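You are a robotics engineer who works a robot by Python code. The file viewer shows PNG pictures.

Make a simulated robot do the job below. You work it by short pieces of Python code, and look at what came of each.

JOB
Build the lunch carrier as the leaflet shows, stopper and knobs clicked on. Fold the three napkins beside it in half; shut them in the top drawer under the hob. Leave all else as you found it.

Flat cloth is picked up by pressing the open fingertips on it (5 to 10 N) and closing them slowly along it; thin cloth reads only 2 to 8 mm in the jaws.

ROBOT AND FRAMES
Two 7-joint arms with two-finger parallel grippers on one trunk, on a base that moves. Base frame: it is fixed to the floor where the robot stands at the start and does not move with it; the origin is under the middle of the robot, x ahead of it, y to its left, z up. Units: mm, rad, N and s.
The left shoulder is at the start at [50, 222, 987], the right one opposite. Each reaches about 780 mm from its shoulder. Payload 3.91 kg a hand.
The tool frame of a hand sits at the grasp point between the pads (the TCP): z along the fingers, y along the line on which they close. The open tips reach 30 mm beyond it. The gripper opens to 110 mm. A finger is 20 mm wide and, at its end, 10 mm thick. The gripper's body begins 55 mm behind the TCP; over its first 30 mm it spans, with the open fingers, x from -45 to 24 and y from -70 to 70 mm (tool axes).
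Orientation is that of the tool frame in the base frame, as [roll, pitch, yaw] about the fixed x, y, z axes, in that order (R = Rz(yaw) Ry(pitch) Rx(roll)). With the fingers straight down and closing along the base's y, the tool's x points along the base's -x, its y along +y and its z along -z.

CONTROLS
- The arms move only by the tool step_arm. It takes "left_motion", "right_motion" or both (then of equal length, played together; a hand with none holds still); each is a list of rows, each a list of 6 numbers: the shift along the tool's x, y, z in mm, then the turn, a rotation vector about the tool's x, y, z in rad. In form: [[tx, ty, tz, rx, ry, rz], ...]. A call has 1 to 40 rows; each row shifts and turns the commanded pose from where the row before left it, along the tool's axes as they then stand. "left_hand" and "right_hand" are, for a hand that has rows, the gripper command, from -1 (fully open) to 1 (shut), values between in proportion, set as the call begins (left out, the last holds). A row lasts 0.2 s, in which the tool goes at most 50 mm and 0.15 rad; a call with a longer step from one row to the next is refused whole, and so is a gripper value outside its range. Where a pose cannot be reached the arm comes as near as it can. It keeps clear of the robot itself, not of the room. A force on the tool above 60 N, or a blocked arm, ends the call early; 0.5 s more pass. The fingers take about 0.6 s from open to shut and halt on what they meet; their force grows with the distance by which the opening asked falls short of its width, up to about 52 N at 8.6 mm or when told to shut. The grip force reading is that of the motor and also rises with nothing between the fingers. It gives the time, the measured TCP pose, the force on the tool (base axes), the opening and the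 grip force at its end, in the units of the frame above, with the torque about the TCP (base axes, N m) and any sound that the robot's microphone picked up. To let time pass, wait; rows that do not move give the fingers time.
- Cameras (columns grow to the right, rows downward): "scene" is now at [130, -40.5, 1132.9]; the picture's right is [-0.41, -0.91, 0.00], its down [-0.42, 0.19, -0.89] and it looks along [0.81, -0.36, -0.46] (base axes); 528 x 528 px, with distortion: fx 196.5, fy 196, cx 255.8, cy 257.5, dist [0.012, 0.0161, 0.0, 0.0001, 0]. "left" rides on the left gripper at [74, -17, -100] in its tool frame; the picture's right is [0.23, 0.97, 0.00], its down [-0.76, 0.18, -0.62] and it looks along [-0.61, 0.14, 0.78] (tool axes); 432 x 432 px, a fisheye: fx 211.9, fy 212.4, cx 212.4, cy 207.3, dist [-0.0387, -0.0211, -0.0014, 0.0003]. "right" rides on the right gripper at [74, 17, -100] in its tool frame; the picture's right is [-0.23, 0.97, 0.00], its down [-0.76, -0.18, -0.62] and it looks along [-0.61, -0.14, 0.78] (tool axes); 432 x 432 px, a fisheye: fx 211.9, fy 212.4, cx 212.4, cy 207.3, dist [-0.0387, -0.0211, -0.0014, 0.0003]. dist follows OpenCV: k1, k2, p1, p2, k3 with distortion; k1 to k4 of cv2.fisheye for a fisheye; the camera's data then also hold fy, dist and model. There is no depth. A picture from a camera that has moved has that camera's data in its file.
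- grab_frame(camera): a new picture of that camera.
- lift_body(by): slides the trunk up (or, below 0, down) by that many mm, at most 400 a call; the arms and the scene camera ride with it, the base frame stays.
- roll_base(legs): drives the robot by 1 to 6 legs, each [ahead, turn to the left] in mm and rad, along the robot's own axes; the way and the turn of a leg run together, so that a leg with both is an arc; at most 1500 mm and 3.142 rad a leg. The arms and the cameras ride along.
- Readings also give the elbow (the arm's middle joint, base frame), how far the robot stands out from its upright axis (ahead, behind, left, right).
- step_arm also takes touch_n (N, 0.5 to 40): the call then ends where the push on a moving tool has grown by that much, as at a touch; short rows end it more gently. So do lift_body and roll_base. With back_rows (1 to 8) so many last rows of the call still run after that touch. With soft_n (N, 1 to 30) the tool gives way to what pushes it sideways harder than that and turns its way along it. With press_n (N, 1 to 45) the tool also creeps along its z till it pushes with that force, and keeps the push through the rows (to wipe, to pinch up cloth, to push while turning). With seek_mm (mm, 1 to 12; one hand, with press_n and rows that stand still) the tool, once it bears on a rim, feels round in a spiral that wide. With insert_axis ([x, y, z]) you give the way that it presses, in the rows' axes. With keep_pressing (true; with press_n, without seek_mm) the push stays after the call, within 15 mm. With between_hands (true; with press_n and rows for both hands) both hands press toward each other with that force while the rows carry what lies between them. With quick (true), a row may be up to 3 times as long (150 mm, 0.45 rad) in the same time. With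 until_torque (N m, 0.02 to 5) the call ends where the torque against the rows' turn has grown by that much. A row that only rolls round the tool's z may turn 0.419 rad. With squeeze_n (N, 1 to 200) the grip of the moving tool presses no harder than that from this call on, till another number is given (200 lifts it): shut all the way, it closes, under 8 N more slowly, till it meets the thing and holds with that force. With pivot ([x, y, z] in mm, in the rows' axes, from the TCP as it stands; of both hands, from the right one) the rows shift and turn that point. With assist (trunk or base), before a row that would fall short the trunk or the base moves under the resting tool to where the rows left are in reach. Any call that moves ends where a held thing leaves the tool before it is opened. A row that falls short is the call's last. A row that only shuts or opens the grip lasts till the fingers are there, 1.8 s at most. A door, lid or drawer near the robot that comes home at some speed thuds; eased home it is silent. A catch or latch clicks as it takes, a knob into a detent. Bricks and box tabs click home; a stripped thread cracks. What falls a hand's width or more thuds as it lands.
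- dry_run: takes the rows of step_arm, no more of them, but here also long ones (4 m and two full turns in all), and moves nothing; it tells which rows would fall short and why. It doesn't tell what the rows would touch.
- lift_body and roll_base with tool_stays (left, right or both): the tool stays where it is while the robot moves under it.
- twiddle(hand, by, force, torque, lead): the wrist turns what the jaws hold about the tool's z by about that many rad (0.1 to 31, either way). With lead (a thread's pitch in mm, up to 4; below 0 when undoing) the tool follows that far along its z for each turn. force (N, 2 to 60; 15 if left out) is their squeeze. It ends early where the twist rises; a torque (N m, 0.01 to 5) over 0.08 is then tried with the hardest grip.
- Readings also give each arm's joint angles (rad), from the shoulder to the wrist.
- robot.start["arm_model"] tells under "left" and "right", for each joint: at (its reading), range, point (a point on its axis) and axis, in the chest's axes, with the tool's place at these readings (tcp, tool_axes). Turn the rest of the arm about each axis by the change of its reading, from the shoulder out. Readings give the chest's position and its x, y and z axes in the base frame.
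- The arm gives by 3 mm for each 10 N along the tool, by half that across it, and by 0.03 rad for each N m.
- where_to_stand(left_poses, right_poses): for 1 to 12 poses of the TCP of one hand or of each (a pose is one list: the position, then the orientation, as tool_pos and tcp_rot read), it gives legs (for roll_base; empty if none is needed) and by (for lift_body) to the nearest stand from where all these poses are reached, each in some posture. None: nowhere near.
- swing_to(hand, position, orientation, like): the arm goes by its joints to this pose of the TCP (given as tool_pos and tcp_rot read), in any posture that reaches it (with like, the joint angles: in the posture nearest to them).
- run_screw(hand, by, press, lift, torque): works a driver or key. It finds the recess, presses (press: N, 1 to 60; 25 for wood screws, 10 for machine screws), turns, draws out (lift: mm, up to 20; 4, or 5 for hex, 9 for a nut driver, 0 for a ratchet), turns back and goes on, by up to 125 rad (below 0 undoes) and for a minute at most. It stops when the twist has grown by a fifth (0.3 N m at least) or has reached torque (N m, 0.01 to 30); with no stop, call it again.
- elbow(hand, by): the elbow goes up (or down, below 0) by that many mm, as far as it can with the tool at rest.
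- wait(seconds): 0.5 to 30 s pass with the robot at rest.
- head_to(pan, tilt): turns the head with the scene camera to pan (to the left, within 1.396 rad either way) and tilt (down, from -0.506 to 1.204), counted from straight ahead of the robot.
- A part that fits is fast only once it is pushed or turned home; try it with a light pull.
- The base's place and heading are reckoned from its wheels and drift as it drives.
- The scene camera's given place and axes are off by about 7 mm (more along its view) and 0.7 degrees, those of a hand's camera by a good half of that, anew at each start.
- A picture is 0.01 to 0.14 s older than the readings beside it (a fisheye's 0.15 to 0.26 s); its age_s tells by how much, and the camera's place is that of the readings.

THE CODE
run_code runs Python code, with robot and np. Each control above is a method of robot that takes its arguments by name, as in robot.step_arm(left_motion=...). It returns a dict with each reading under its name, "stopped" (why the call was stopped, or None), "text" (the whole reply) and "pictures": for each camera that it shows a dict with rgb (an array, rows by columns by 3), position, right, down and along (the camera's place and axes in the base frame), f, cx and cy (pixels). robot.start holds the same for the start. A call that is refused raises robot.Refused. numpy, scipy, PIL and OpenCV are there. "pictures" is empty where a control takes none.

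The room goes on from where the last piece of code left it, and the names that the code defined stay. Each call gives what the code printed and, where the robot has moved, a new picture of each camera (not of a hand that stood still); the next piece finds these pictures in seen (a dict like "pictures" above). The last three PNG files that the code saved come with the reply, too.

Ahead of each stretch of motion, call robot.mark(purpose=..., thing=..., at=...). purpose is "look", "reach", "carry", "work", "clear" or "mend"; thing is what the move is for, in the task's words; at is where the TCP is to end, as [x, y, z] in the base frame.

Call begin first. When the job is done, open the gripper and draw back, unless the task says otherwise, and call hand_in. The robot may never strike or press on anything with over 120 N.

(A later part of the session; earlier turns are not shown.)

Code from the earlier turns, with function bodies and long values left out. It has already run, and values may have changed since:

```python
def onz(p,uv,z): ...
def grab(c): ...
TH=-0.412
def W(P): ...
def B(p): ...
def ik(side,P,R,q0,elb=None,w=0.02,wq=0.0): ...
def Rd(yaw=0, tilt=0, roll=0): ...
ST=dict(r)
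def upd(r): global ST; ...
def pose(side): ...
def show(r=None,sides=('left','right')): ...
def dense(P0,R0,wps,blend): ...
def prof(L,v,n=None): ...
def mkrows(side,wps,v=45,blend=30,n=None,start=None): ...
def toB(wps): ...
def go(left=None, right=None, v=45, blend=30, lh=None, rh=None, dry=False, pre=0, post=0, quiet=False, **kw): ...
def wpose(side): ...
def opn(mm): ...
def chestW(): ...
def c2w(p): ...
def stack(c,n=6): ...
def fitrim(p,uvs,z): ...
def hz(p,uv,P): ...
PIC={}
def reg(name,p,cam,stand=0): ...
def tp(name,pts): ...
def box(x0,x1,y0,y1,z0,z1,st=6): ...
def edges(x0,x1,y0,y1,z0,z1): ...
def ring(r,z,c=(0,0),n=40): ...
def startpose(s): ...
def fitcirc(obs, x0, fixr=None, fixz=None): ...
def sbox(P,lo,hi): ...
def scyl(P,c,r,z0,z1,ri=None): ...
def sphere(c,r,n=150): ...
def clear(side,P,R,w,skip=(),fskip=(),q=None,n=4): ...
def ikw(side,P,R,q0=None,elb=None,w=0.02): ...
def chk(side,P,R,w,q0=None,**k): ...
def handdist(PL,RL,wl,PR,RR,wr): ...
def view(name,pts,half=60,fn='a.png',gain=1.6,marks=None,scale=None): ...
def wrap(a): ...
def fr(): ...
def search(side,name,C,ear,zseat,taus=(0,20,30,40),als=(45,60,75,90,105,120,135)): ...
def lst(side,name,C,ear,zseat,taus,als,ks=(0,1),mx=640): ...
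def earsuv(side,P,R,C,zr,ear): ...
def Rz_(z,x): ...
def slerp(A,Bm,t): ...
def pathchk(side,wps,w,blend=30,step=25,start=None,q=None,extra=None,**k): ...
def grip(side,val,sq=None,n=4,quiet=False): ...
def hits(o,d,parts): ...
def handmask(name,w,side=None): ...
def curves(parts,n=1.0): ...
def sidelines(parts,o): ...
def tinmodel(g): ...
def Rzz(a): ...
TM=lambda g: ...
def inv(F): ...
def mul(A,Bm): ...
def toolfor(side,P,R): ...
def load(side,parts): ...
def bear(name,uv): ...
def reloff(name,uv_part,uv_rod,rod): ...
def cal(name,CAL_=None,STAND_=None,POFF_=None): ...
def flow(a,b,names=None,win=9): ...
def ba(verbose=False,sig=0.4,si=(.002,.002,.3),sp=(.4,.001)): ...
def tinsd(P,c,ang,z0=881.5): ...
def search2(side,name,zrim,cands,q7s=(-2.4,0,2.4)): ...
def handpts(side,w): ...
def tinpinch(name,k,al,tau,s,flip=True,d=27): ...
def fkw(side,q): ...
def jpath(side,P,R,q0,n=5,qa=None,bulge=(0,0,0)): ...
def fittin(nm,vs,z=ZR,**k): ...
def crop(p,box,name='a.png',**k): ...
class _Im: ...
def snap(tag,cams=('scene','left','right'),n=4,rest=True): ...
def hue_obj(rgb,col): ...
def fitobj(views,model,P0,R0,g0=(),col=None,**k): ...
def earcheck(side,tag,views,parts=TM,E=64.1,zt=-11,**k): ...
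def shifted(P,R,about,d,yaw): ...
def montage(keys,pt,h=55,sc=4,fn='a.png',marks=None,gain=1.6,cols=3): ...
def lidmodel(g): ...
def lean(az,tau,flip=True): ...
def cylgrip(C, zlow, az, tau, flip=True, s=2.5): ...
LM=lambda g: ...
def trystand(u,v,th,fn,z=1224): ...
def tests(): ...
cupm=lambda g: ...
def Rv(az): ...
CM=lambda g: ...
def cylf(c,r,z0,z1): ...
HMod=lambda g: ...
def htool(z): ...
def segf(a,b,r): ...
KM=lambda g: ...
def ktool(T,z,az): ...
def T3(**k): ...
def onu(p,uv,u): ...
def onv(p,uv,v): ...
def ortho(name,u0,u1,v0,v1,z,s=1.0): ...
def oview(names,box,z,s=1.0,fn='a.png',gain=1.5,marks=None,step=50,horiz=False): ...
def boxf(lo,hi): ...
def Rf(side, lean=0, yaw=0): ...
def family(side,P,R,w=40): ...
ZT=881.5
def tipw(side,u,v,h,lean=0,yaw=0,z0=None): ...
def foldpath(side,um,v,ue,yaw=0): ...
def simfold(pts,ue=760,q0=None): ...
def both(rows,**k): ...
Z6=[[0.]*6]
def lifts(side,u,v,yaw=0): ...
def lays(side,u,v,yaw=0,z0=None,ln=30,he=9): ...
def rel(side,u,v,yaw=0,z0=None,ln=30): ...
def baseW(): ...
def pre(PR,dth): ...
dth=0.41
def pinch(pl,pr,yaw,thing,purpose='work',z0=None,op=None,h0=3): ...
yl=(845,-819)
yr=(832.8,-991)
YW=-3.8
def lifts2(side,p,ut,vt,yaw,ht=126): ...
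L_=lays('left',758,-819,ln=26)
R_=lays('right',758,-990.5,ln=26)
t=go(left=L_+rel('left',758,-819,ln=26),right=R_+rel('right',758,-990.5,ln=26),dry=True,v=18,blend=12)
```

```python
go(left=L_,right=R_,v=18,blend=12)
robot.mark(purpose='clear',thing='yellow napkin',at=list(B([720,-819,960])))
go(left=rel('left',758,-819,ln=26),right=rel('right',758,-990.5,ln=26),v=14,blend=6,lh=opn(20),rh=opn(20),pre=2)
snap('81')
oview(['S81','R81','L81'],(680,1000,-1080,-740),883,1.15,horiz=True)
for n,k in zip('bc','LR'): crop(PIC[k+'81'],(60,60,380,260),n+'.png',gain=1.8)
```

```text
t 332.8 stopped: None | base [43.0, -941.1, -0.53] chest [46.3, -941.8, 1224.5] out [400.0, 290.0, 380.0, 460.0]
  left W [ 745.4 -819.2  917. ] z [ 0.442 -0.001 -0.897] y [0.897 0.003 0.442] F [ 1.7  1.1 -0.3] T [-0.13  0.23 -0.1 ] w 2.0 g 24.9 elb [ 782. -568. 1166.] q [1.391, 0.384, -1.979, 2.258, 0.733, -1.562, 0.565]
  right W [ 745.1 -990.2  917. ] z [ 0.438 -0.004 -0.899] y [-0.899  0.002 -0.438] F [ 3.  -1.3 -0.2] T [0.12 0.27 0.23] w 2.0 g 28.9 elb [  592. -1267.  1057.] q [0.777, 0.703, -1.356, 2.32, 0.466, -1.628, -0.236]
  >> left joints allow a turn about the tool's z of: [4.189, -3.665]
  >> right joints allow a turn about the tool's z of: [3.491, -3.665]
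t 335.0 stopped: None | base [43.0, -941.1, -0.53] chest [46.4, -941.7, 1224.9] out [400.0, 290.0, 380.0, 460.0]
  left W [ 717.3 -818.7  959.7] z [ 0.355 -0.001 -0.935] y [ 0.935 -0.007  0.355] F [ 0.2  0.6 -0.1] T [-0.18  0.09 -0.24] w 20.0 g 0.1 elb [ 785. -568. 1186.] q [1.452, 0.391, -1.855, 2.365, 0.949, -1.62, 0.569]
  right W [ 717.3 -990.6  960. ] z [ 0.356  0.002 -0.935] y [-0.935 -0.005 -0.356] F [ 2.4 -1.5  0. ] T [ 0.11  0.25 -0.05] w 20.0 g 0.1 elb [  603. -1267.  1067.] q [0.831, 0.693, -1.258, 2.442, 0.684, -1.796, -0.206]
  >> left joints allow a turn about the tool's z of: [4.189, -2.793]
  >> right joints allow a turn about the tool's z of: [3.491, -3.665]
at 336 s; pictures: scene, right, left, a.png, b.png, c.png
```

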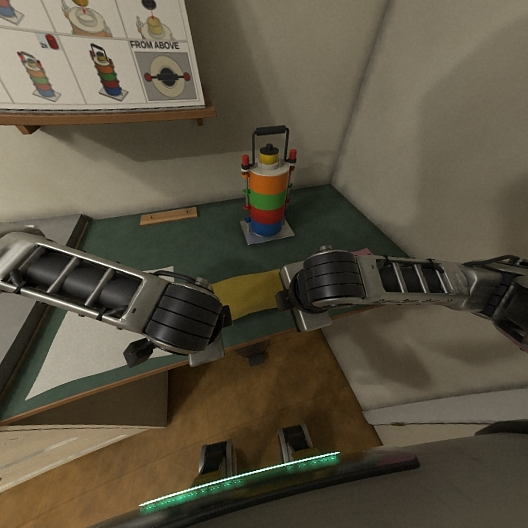

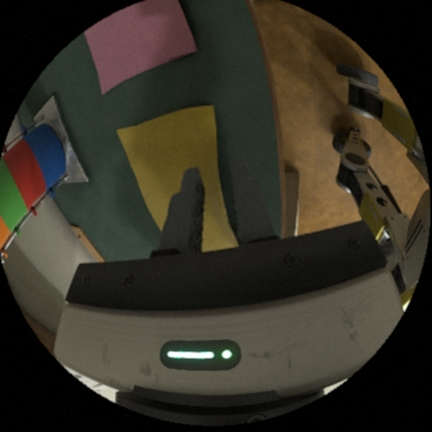

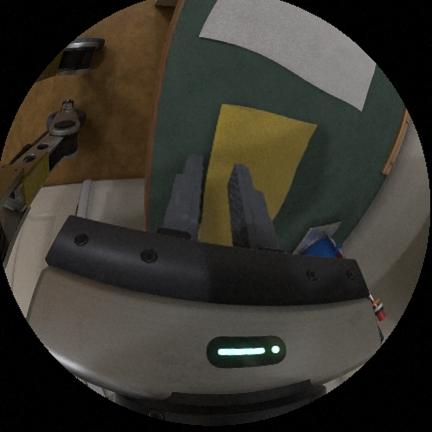

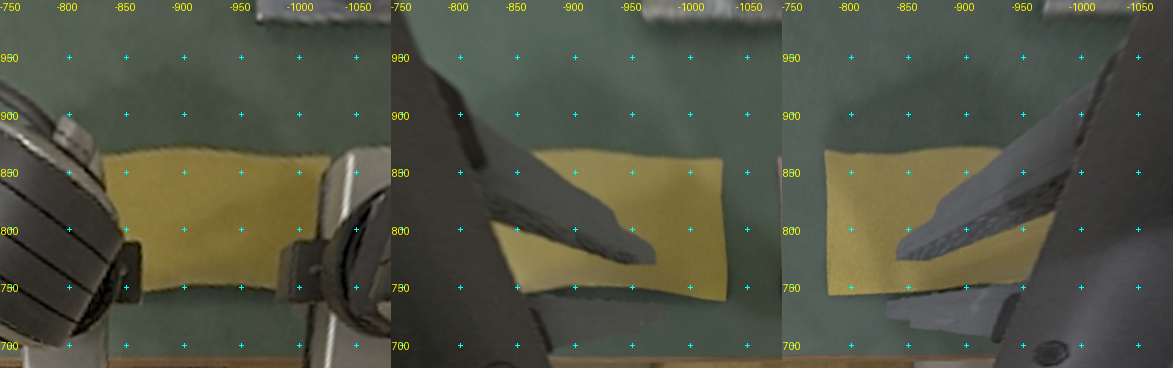

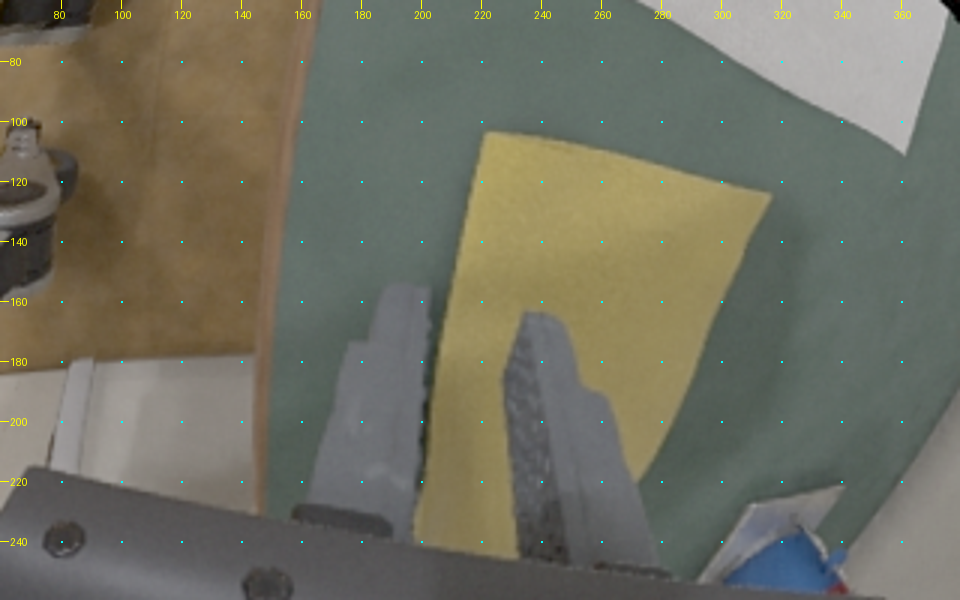

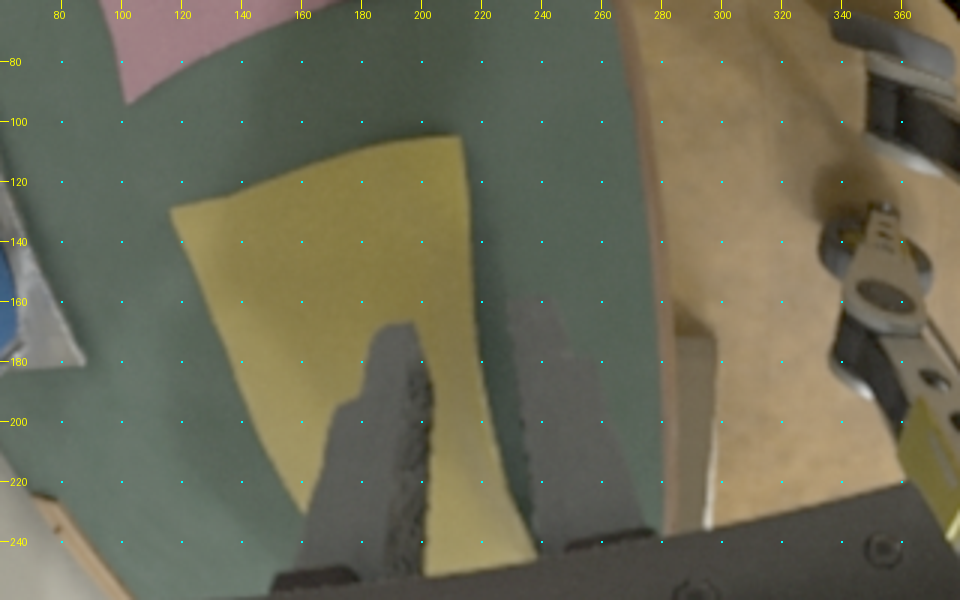

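```python
wl=(838.5,-519);wr=(838.5,-691)
dth=0.52
L_=[pre(tipw('left',*wl,55),dth)];R_=[pre(tipw('right',*wr,55),dth)]
for s,a in (('left',L_),('right',R_)): q=pathchk(s,a,50,step=15)
t=go(left=L_,right=R_,dry=True)
if 'every row' in t:
    robot.mark(purpose='reach',thing='white napkin',at=list(B([838,-519,912])))
    go(left=L_,right=R_,v=45,lh=opn(50),rh=opn(50))
    r=upd(robot.roll_base(legs=[[0,dth]]));show(r)
    snap('82');print(baseW())
    oview(['S82','R82','L82'],(680,1000,-780,-440),882,1.15,horiz=True,marks=[wpose('left')[0],wpose('right')[0]])
```

```text
left len 234 ikerr 0 qend [ 1.53  0.49 -1.73  1.39  1.57 -1.38 -1.07] limit margin [1.42 0.79 0.71 0.15 1.3  0.39 1.93] elb [ 780. -541. 1210.] 
    [((36.7, 0.0), ('fing', 'table')), ((43.2, 1.0), ('wrist', 'leaflet')), ((51.2, 1.0), ('fore', 'leaflet')), ((60.6, 1.0), ('wrist', 'shelf')), ((109.5, 0.64), ('body', 'leaflet'))]
right len 212 ikerr 0 qend [ 1.01  0.2  -1.05  1.54  0.98 -1.89 -0.07] limit margin [1.96 0.6  1.31 0.07 1.88 0.12 2.8 ] elb [  692. -1142.  1077.] 
    [((37.3, 0.0), ('fing', 'table')), ((81.4, 1.0), ('wrist', 'leaflet')), ((89.0, 1.0), ('fore', 'leaflet')), ((94.8, 1.0), ('body', 'carrier')), ((95.2, 0.0), ('elbow', 'switch'))]
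dry 7 every row is in reach
t 337.4 stopped: None | base [43.0, -941.1, -0.53] chest [46.2, -941.8, 1224.6] out [570.0, 290.0, 410.0, 340.0]
  left W [ 944.4 -771.5  966.4] z [-0.003 -0.003 -1.   ] y [ 0.869 -0.495 -0.002] F [2.  1.  1.9] T [-0.19  0.28 -0.22] w 49.9 g 0.1 elb [ 780. -541. 1211.] q [1.532, 0.489, -1.74, 1.386, 1.576, -1.381, -1.07]
  right W [ 859.1 -921.8  966. ] z [-0.003 -0.003 -1.   ] y [-0.866  0.5    0.002] F [ 2.3 -0.5 -0.3] T [0.04 0.21 0.05] w 49.9 g 0.1 elb [  703. -1159.  1107.] q [1.134, 0.251, -1.22, 1.541, 1.134, -1.775, 0.002]
  >> left joints allow a turn about the tool's z of: [1.92, -4.014]
  >> right joints allow a turn about the tool's z of: [3.142, -2.967]
t 339.3 stopped: None | base [43.0, -943.0, -0.011] chest [46.4, -942.2, 1224.6] out [570.0, 290.0, 410.0, 340.0]
  left W [ 838.8 -520.   966.1] z [-0.    -0.002 -1.   ] y [ 1.     0.005 -0.   ] F [1.2 2.4 0.9] T [-0.39  0.08  0.  ] w 49.9 g 0.2 elb [ 580. -401. 1210.] q [1.531, 0.489, -1.738, 1.388, 1.571, -1.379, -1.065]
  right W [ 839.4 -693.2  965.9] z [ 0.    -0.002 -1.   ] y [-1.     0.001 -0.   ] F [ 1.1 -0.3 -0.6] T [0.07 0.12 0.02] w 49.9 g 0.1 elb [ 822. -977. 1107.] q [1.133, 0.253, -1.22, 1.543, 1.133, -1.775, 0.002]
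(array([ 417.071, -846.741,    0.   ]), 0.40099999999999997)
at 340 s; pictures: scene, right, left, a.png
```

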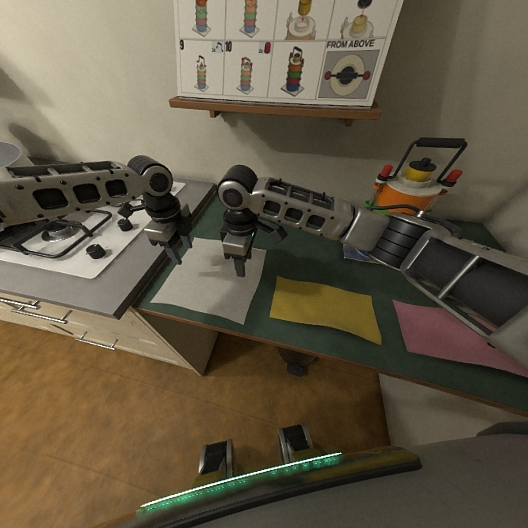

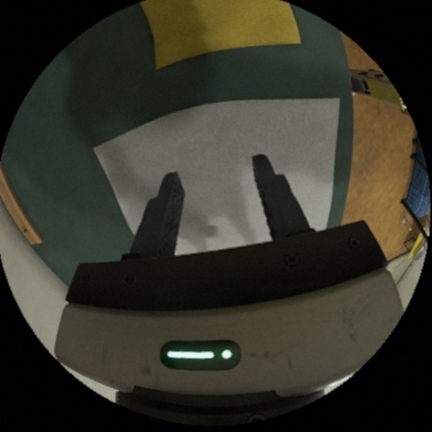

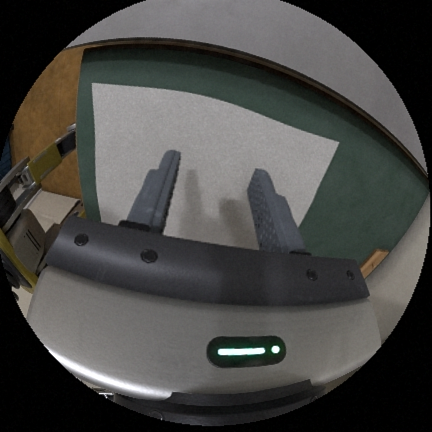

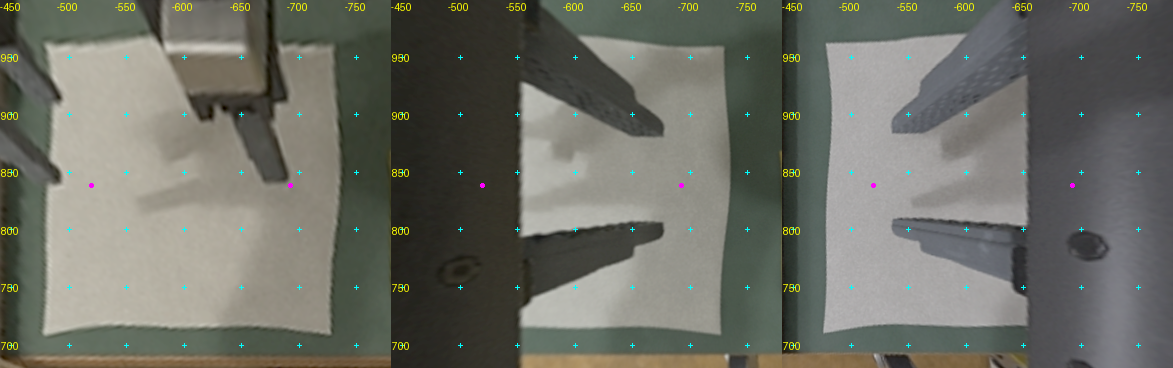

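```python
wl=(838.7,-519);wr=(837.3,-692)
pinch(wl,wr,0,'white napkin (fold)')
snap('83')
oview(['S83','R83','L83'],(680,1000,-780,-440),882,1.15,horiz=True,marks=[wpose('left')[0],wpose('right')[0]])
```

```text
t 342.2 stopped: None | base [43.0, -942.9, -0.011] chest [45.3, -941.9, 1224.7] out [570.0, 290.0, 400.0, 340.0]
  left W [ 838.3 -519.3  911. ] z [ 0.002  0.    -1.   ] y [1.    0.005 0.002] F [0.  1.4 7.7] T [ 0.03  0.16 -0.05] w 49.9 g 0.0 elb [ 585. -409. 1181.] q [1.424, 0.457, -1.761, 1.318, 1.504, -1.292, -1.086]
  right W [ 837.4 -692.2  910.9] z [-0.    -0.002 -1.   ] y [-1.  0.  0.] F [ 2.3 -1.2  7.2] T [-0.01  0.31  0.1 ] w 49.9 g 0.0 elb [ 811. -978. 1084.] q [1.049, 0.248, -1.274, 1.48, 1.052, -1.665, -0.037]
  >> left joints allow a turn about the tool's z of: [1.92, -4.014]
  >> right joints allow a turn about the tool's z of: [3.491, -2.967]
t 347.0 stopped: None | base [43.0, -942.9, -0.011] chest [45.1, -941.9, 1224.7] out [570.0, 290.0, 400.0, 340.0]
  left W [ 839.  -519.6  911. ] z [ 0.004 -0.002 -1.   ] y [ 1.    -0.002  0.004] F [-0.  -1.   7.5] T [ 0.1   0.11 -0.02] w 2.0 g 7.1 elb [ 585. -409. 1180.] q [1.422, 0.456, -1.756, 1.314, 1.503, -1.293, -1.094]
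  right W [ 837.  -691.5  910.9] z [ 0.006  0.    -1.   ] y [-1.    -0.002 -0.006] F [2.1 0.  8.9] T [0.03 0.32 0.  ] w 2.0 g 7.0 elb [ 811. -978. 1083.] q [1.047, 0.246, -1.274, 1.482, 1.047, -1.665, -0.035]
  >> left joints allow a turn about the tool's z of: [1.92, -4.014]
  >> right joints allow a turn about the tool's z of: [3.491, -2.967]
at 348 s; pictures: scene, right, left, a.png
```

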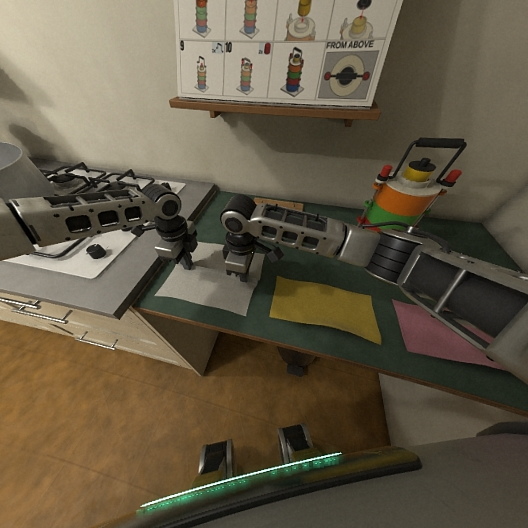

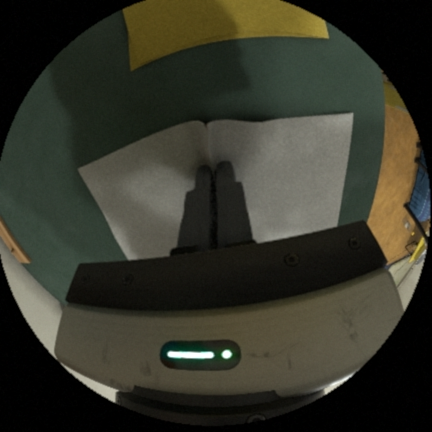

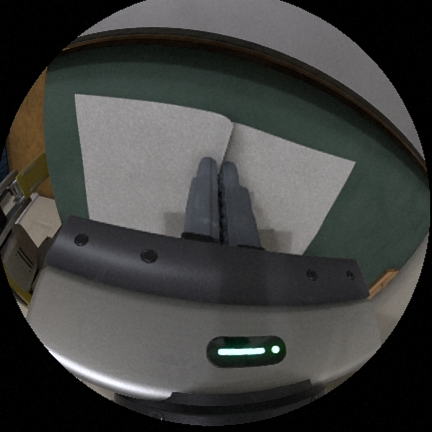

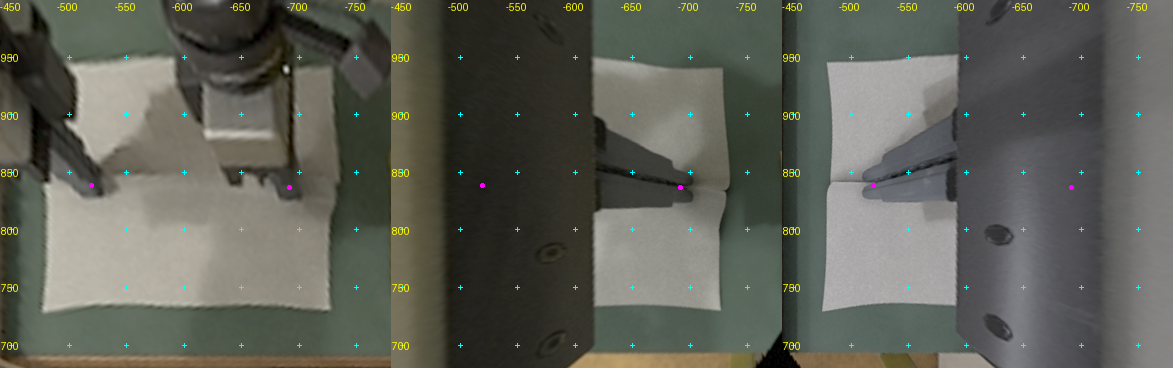

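```python
L_=lifts2('left',wl,903,-519.5,0);R_=lifts2('right',wr,903,-691.5,0)
L2_=lays('left',758,-519.5);R2_=lays('right',758,-691.5)
for s,a in (('left',L_+L2_),('right',R_+R2_)): pathchk(s,a,3,step=15,blend=12,skip=('table',))
go(left=L_,right=R_,v=22,blend=15,squeeze_n=25,lh=1,rh=1)
snap('84')
for n,k in zip('bc','LR'): crop(PIC[k+'84'],(60,20,380,260),n+'.png',gain=1.5)
t=go(left=L2_+rel('left',758,-519.5),right=R2_+rel('right',758,-691.5),dry=True,v=18,blend=12)
```

```text
left len 341 ikerr 0 qend [ 1.31  0.98 -1.8   2.11  0.74 -0.94 -0.55] limit margin [1.37 0.86 0.76 0.4  1.35 0.69 1.91] elb [ 446. -335. 1173.] 
    [((62.7, 1.0), ('body', 'counter')), ((69.3, 0.04), ('fing', 'counter')), ((70.2, 1.0), ('cam', 'counter')), ((90.9, 0.4), ('body', 'leaflet')), ((97.1, 0.13), ('wrist', 'leaflet'))]
right len 342 ikerr 0 qend [ 1.03  0.11 -1.6   1.87  0.57 -1.91  0.49] limit margin [1.68 0.51 0.96 0.64 1.8  0.1  2.52] elb [ 792. -942. 1072.] 
    [((91.4, 0.39), ('body', 'leaflet')), ((91.6, 0.35), ('elbow', 'leaflet')), ((95.7, 0.44), ('elbow', 'carrier')), ((97.3, 0.09), ('wrist', 'leaflet')), ((102.8, 0.48), ('elbow', 'lid'))]
t 349.7 stopped: None | base [43.1, -942.9, -0.011] chest [46.3, -941.8, 1227.2] out [610.0, 290.0, 410.0, 350.0]
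  left W [ 894.2 -519.3 1032.4] z [ 0.276 -0.001 -0.961] y [0.961 0.004 0.276] F [0.2 0.2 0.7] T [-0.27  0.08 -0.21] w 2.0 g 25.0 elb [ 579. -399. 1230.] q [1.585, 0.496, -1.632, 1.395, 1.456, -1.274, -1.047]
  right W [ 895.9 -692.1 1032. ] z [ 0.267 -0.002 -0.964] y [-0.964  0.001 -0.267] F [ 1.7  0.9 -1.3] T [-0.04  0.14  0.02] w 2.0 g 24.9 elb [ 835. -973. 1149.] q [1.278, 0.262, -1.225, 1.55, 0.993, -1.822, -0.035]
  >> left joints allow a turn about the tool's z of: [1.92, -4.014]
  >> right joints allow a turn about the tool's z of: [3.142, -2.967]
dry 16 every row is in reach
at 351 s; pictures: scene, right, left, b.png, c.png
```

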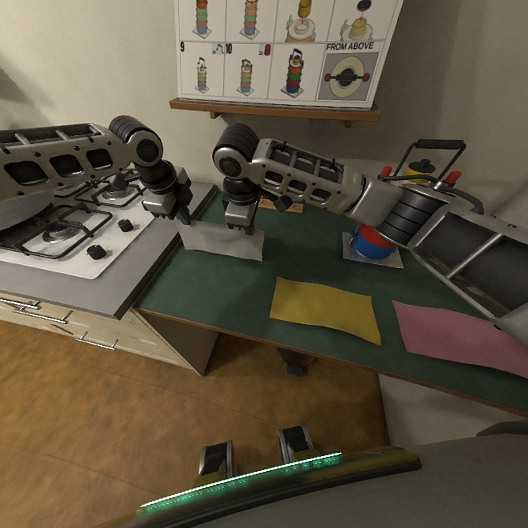

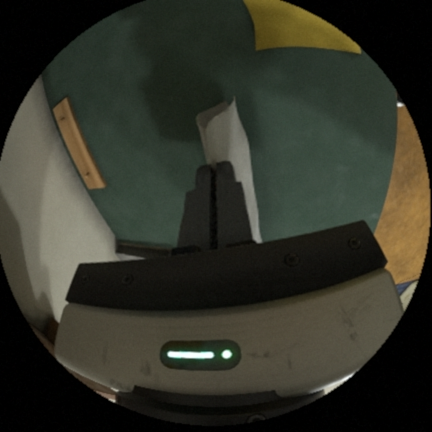

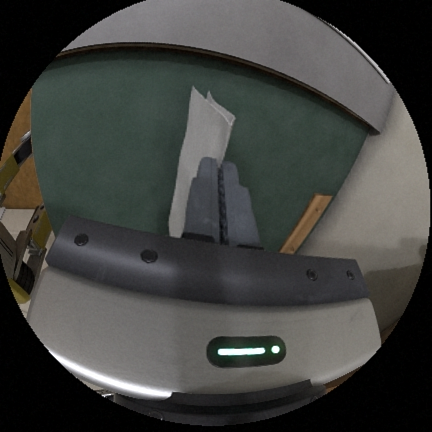

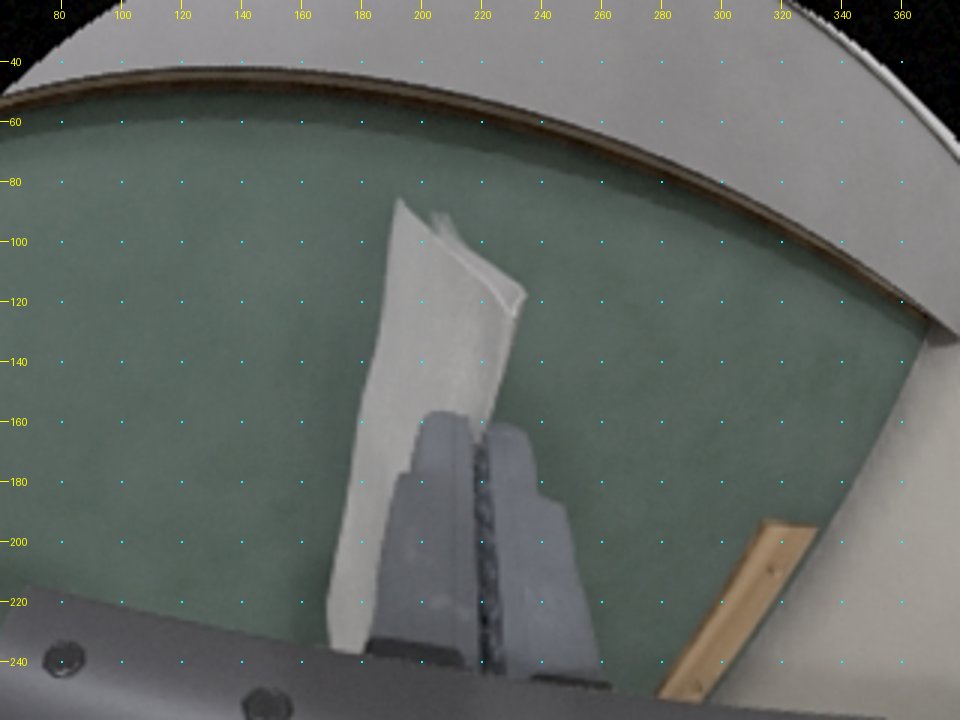

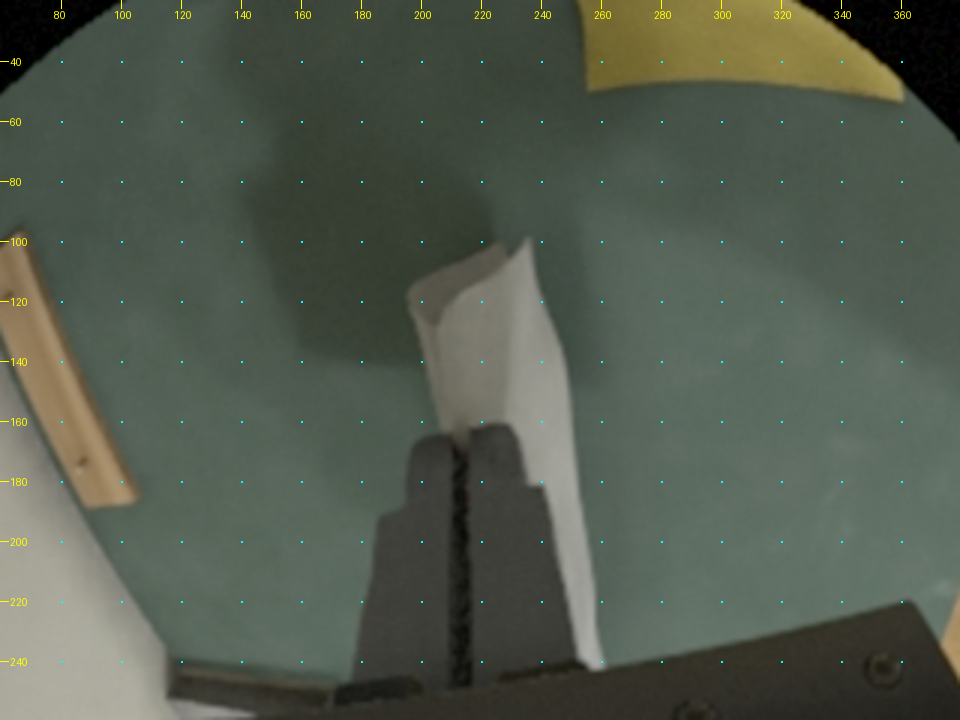

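```python
go(left=L2_,right=R2_,v=18,blend=12)
robot.mark(purpose='clear',thing='white napkin',at=list(B([720,-519,960])))
go(left=rel('left',758,-519.5),right=rel('right',758,-691.5),v=14,blend=6,lh=opn(20),rh=opn(20),pre=2)
snap('85')
oview(['S85','R85','L85'],(680,1000,-780,-440),883,1.15,horiz=True)
crop(PIC['S85'],(0,240,280,460),'b.png',gain=1.4)
crop(PIC['S84'],(0,240,240,400),'c.png',gain=1.4)
```

```text
t 354.2 stopped: None | base [43.1, -942.9, -0.011] chest [46.5, -941.9, 1224.5] out [460.0, 290.0, 520.0, 290.0]
  left W [ 743.8 -519.1  915.6] z [ 0.5    0.001 -0.866] y [ 0.866 -0.003  0.5  ] F [ 1.4 -0.4  2.1] T [ 0.19  0.34 -0.1 ] w 2.0 g 25.5 elb [ 447. -335. 1173.] q [1.307, 0.977, -1.806, 2.114, 0.733, -0.944, -0.552]
  right W [ 743.6 -691.8  915.8] z [ 0.502  0.001 -0.865] y [-0.865  0.002 -0.502] F [ 2.4  1.2 -0.4] T [0.09 0.18 0.1 ] w 2.0 g 25.3 elb [ 803. -934. 1095.] q [1.127, 0.105, -1.691, 1.874, 0.665, -1.854, 0.576]
  >> left joints allow a turn about the tool's z of: [2.967, -4.887]
  >> right joints allow a turn about the tool's z of: [2.618, -4.014]
t 356.6 stopped: None | base [43.0, -942.9, -0.011] chest [46.4, -941.8, 1224.6] out [440.0, 290.0, 530.0, 290.0]
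  left W [ 715.  -519.4  959.2] z [ 0.41   0.005 -0.912] y [ 0.912 -0.     0.41 ] F [ 0.4  1.1 -0.6] T [ 0.08  0.19 -0.25] w 20.0 g 0.0 elb [ 432. -329. 1198.] q [1.433, 1.047, -1.777, 2.236, 0.962, -1.093, -0.63]
  right W [ 715.  -690.9  958.5] z [ 0.406 -0.005 -0.914] y [-0.914 -0.001 -0.406] F [ 1.9  0.2 -0.6] T [-0.06  0.2   0.04] w 20.0 g 0.1 elb [ 818. -914. 1155.] q [1.344, 0.059, -1.716, 1.951, 0.993, -1.796, 0.723]
  >> left joints allow a turn about the tool's z of: [2.618, -3.84]
  >> right joints allow a turn about the tool's z of: [2.443, -3.84]
at 357 s; pictures: scene, right, left, a.png, b.png, c.png
```

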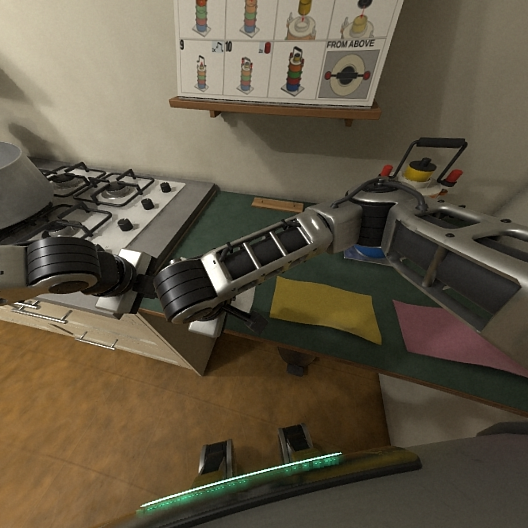

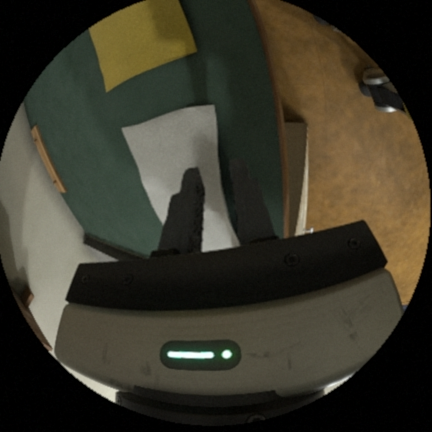

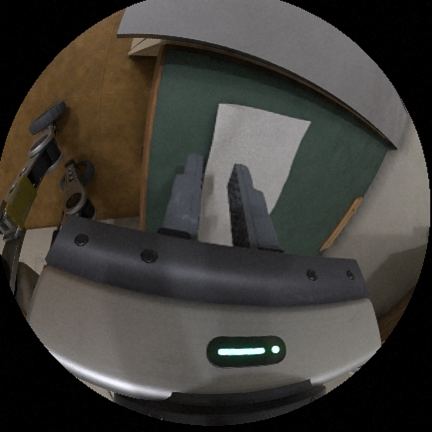

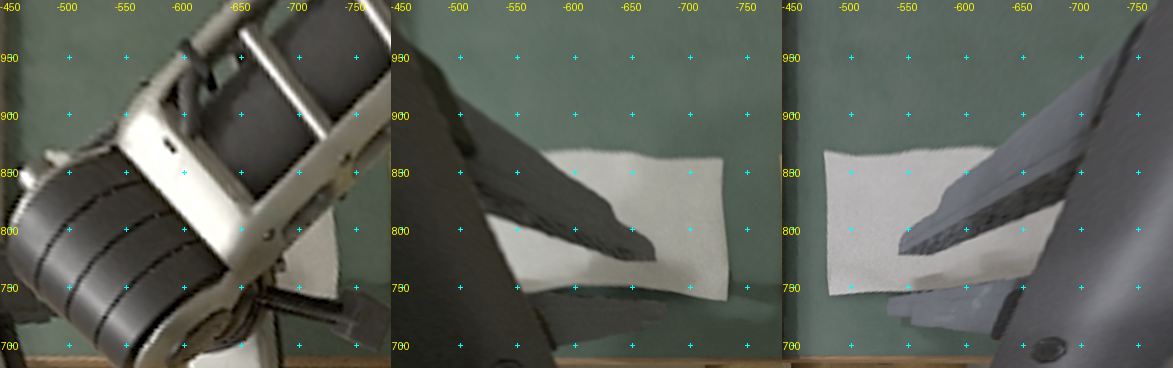

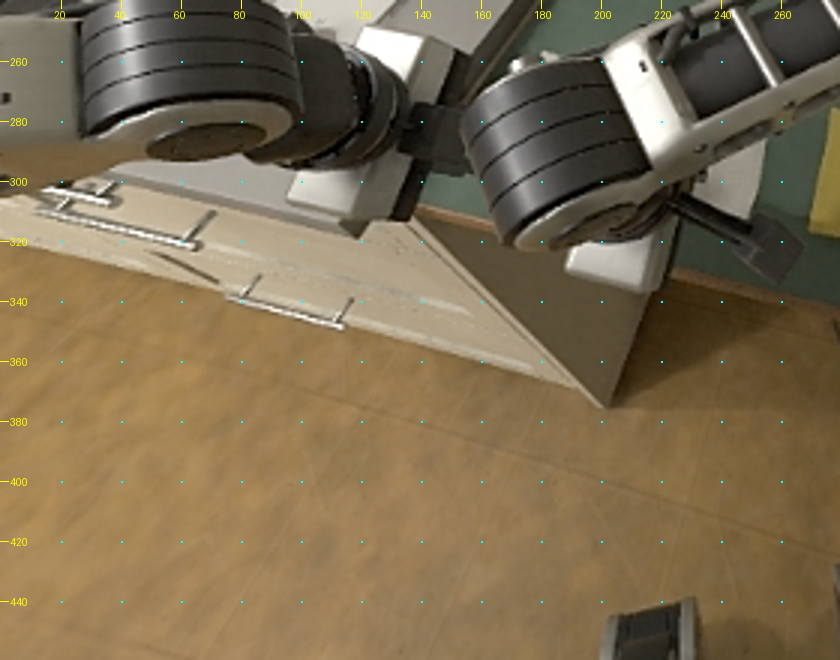

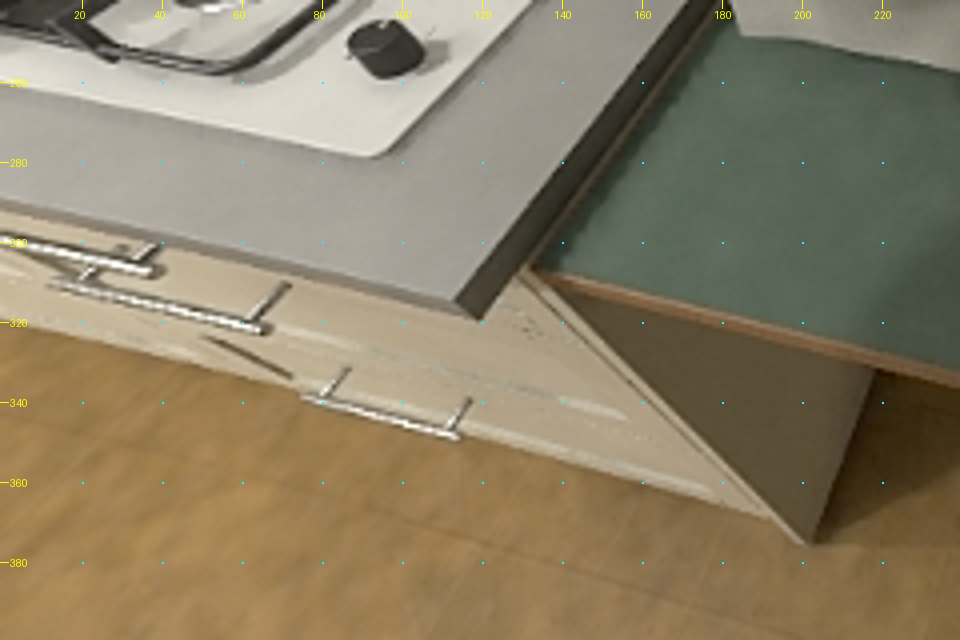

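```python
print('h1 right',T3(S0=(302.8,270.8),S1=(146.6,315.0),S84=(38.3,307.3)))
print('h2 left',T3(S0=(240.7,297.4),S1=(54.3,392.8),S3=(82.6,459.5),S84=(12.3,310)))
print('h2 right',T3(S0=(299.5,297),S1=(153,344.7),S3=(165.3,401.3),S84=(66.5,322)))
print('counter corner',onz(cal('S84'),(113,314),899.5),onv(cal('S84'),(119.5,319),-440))
c,h=baseW()
for uv in [(215,442),(296,426),(200,472),(312,448)]:
    for z in (0,100,200):
        X=onz(cal('S84'),uv,z);print(uv,z,(Rzz(-h)@(X-c)).round(),end=' ')
    print()
crop(PIC['L69'],(320,60,432,330),'a.png',gain=1.6,scale=4)
crop(PIC['L71'],(310,20,432,260),'b.png',gain=1.6,scale=4)
crop(PIC['L64'],(320,90,432,330),'c.png',gain=1.6,scale=4)
print([k for k in robot.start.keys()]);print(robot.start['text'][:1500])
```

```text
h1 right (array([ 653.212, -133.459,  812.922]), [0.2, 0.4, 0.5])
h2 left (array([652.88 ,  63.213, 713.968]), [0.1, 0.6, 1.4, 1.3])
h2 right (array([ 654.496, -132.767,  708.914]), [0.1, 0.4, 0.6, 1.1])
counter corner [ 656.461 -424.129  899.5  ] [ 651.602 -440.     890.507]
(215, 442) 0 [123. 203.   0.] (215, 442) 100 [123. 188. 100.] (215, 442) 200 [124. 172. 200.] 
(296, 426) 0 [ 116. -206.    0.] (296, 426) 100 [ 117. -191.  100.] (296, 426) 200 [ 118. -177.  200.] 
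(200, 472) 0 [ 40. 271.   0.] (200, 472) 100 [ 47. 250. 100.] (200, 472) 200 [ 53. 229. 200.] 
(312, 448) 0 [  31. -259.    0.] (312, 448) 100 [  38. -240.  100.] (312, 448) 200 [  45. -221.  200.] 
['stopped', 'text', 'clock', 'left_tool_pos', 'left_tcp_rot', 'left_force', 'left_ft_torque', 'left_gripper_width', 'left_grip_force', 'left_joint angles', 'left_elbow', 'right_tool_pos', 'right_tcp_rot', 'right_force', 'right_ft_torque', 'right_gripper_width', 'right_grip_force', 'right_joint angles', 'right_elbow', 'trunk travel left (down, up)', 'robot x, y, heading', 'stands out', 'chest position', 'chest axes', 'head pan, tilt', 'pictures', 'arm_model']
clock: 0.0
left_tool_pos: [401.6, -41.6, 995.6]
left_tcp_rot: [-3.142, 0.0, -3.14]
left_force: [0.0, 0.0, 0.0]
left_ft_torque: [0.0, 0.0, 0.0]
left_gripper_width: 109.9
left_grip_force: 0.0
left_joint angles: [2.1, 0.084, -1.592, 1.349, 2.082, -1.705, 1.297]
left_elbow: [308.0, 227.0, 1138.0]
right_tool_pos: [340.4, -398.4, 967.5]
right_tcp_rot: [3.142, 0.0, -3.142]
right_force: [0.0, 0.0, 0.0]
right_ft_torque: [0.0, 0.0, 0.0]
right_gripper_width: 109.9
right_grip_force: 0.0
right_joint angles: [0.051, 2.135, 0.124, 1.869, 2.159, -1.562, 0.318]
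right_elbow: [62.0, -473.0, 1149.0]
trunk travel left (down, up): [-229.0, 253.0]
robot x, y, heading: [-1.7, -1.4, 0.003]
stands out: [450.0, 290.0, 290.0, 540.0]
chest position: [-0.0, -0.0, 987.4]
chest axes: [[1.0, 0.0, 0.0], [0.0, 1.0, 0.0], [0.0, 0.0, 1.0]]
head pan, tilt: [-0.422, 0.48]
at 357 s; pictures: a.png, b.png, c.png
```

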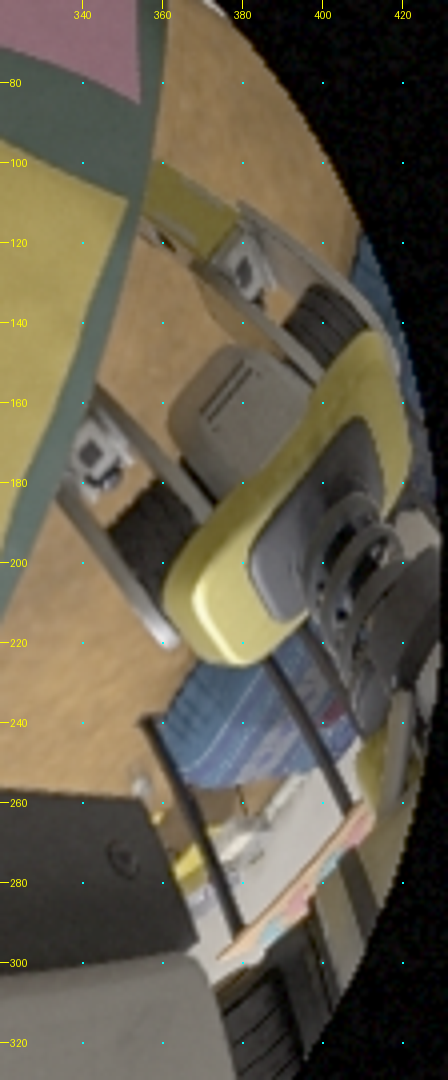

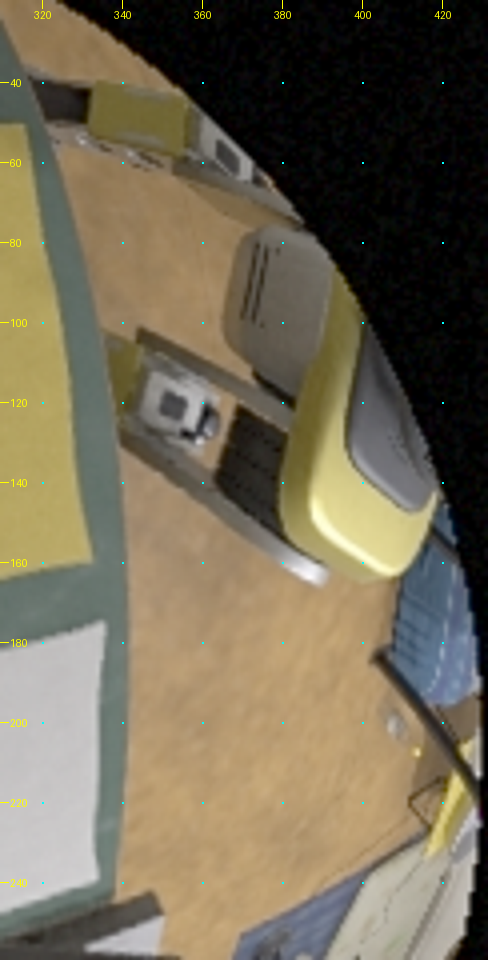

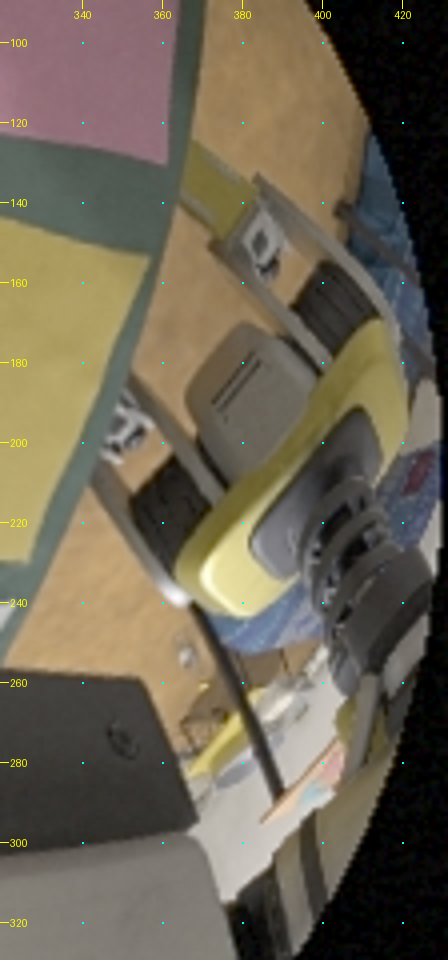

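```python
print('chair foot',onz(cal('L69'),(356,240),0),onz(cal('L71'),(404,184),0),onz(cal('L64'),(403,140),0),onz(cal('L69'),(371,208),0))
oview(['L69','L71','L72'],(-700,800,-1450,200),0,0.28,horiz=True,step=200,gain=1.4)
oview(['L85','R85','R81'],(-100,900,-1400,-300),30,0.4,horiz=True,step=100,gain=1.4,fn='b.png',marks=[baseW()[0]])
```

```text
chair foot [-745.365  400.439    0.   ] [-741.9    397.452    0.   ] [-688.043 -874.166    0.   ] [-677.724  -77.487    0.   ]
at 357 s; pictures: a.png, b.png
```

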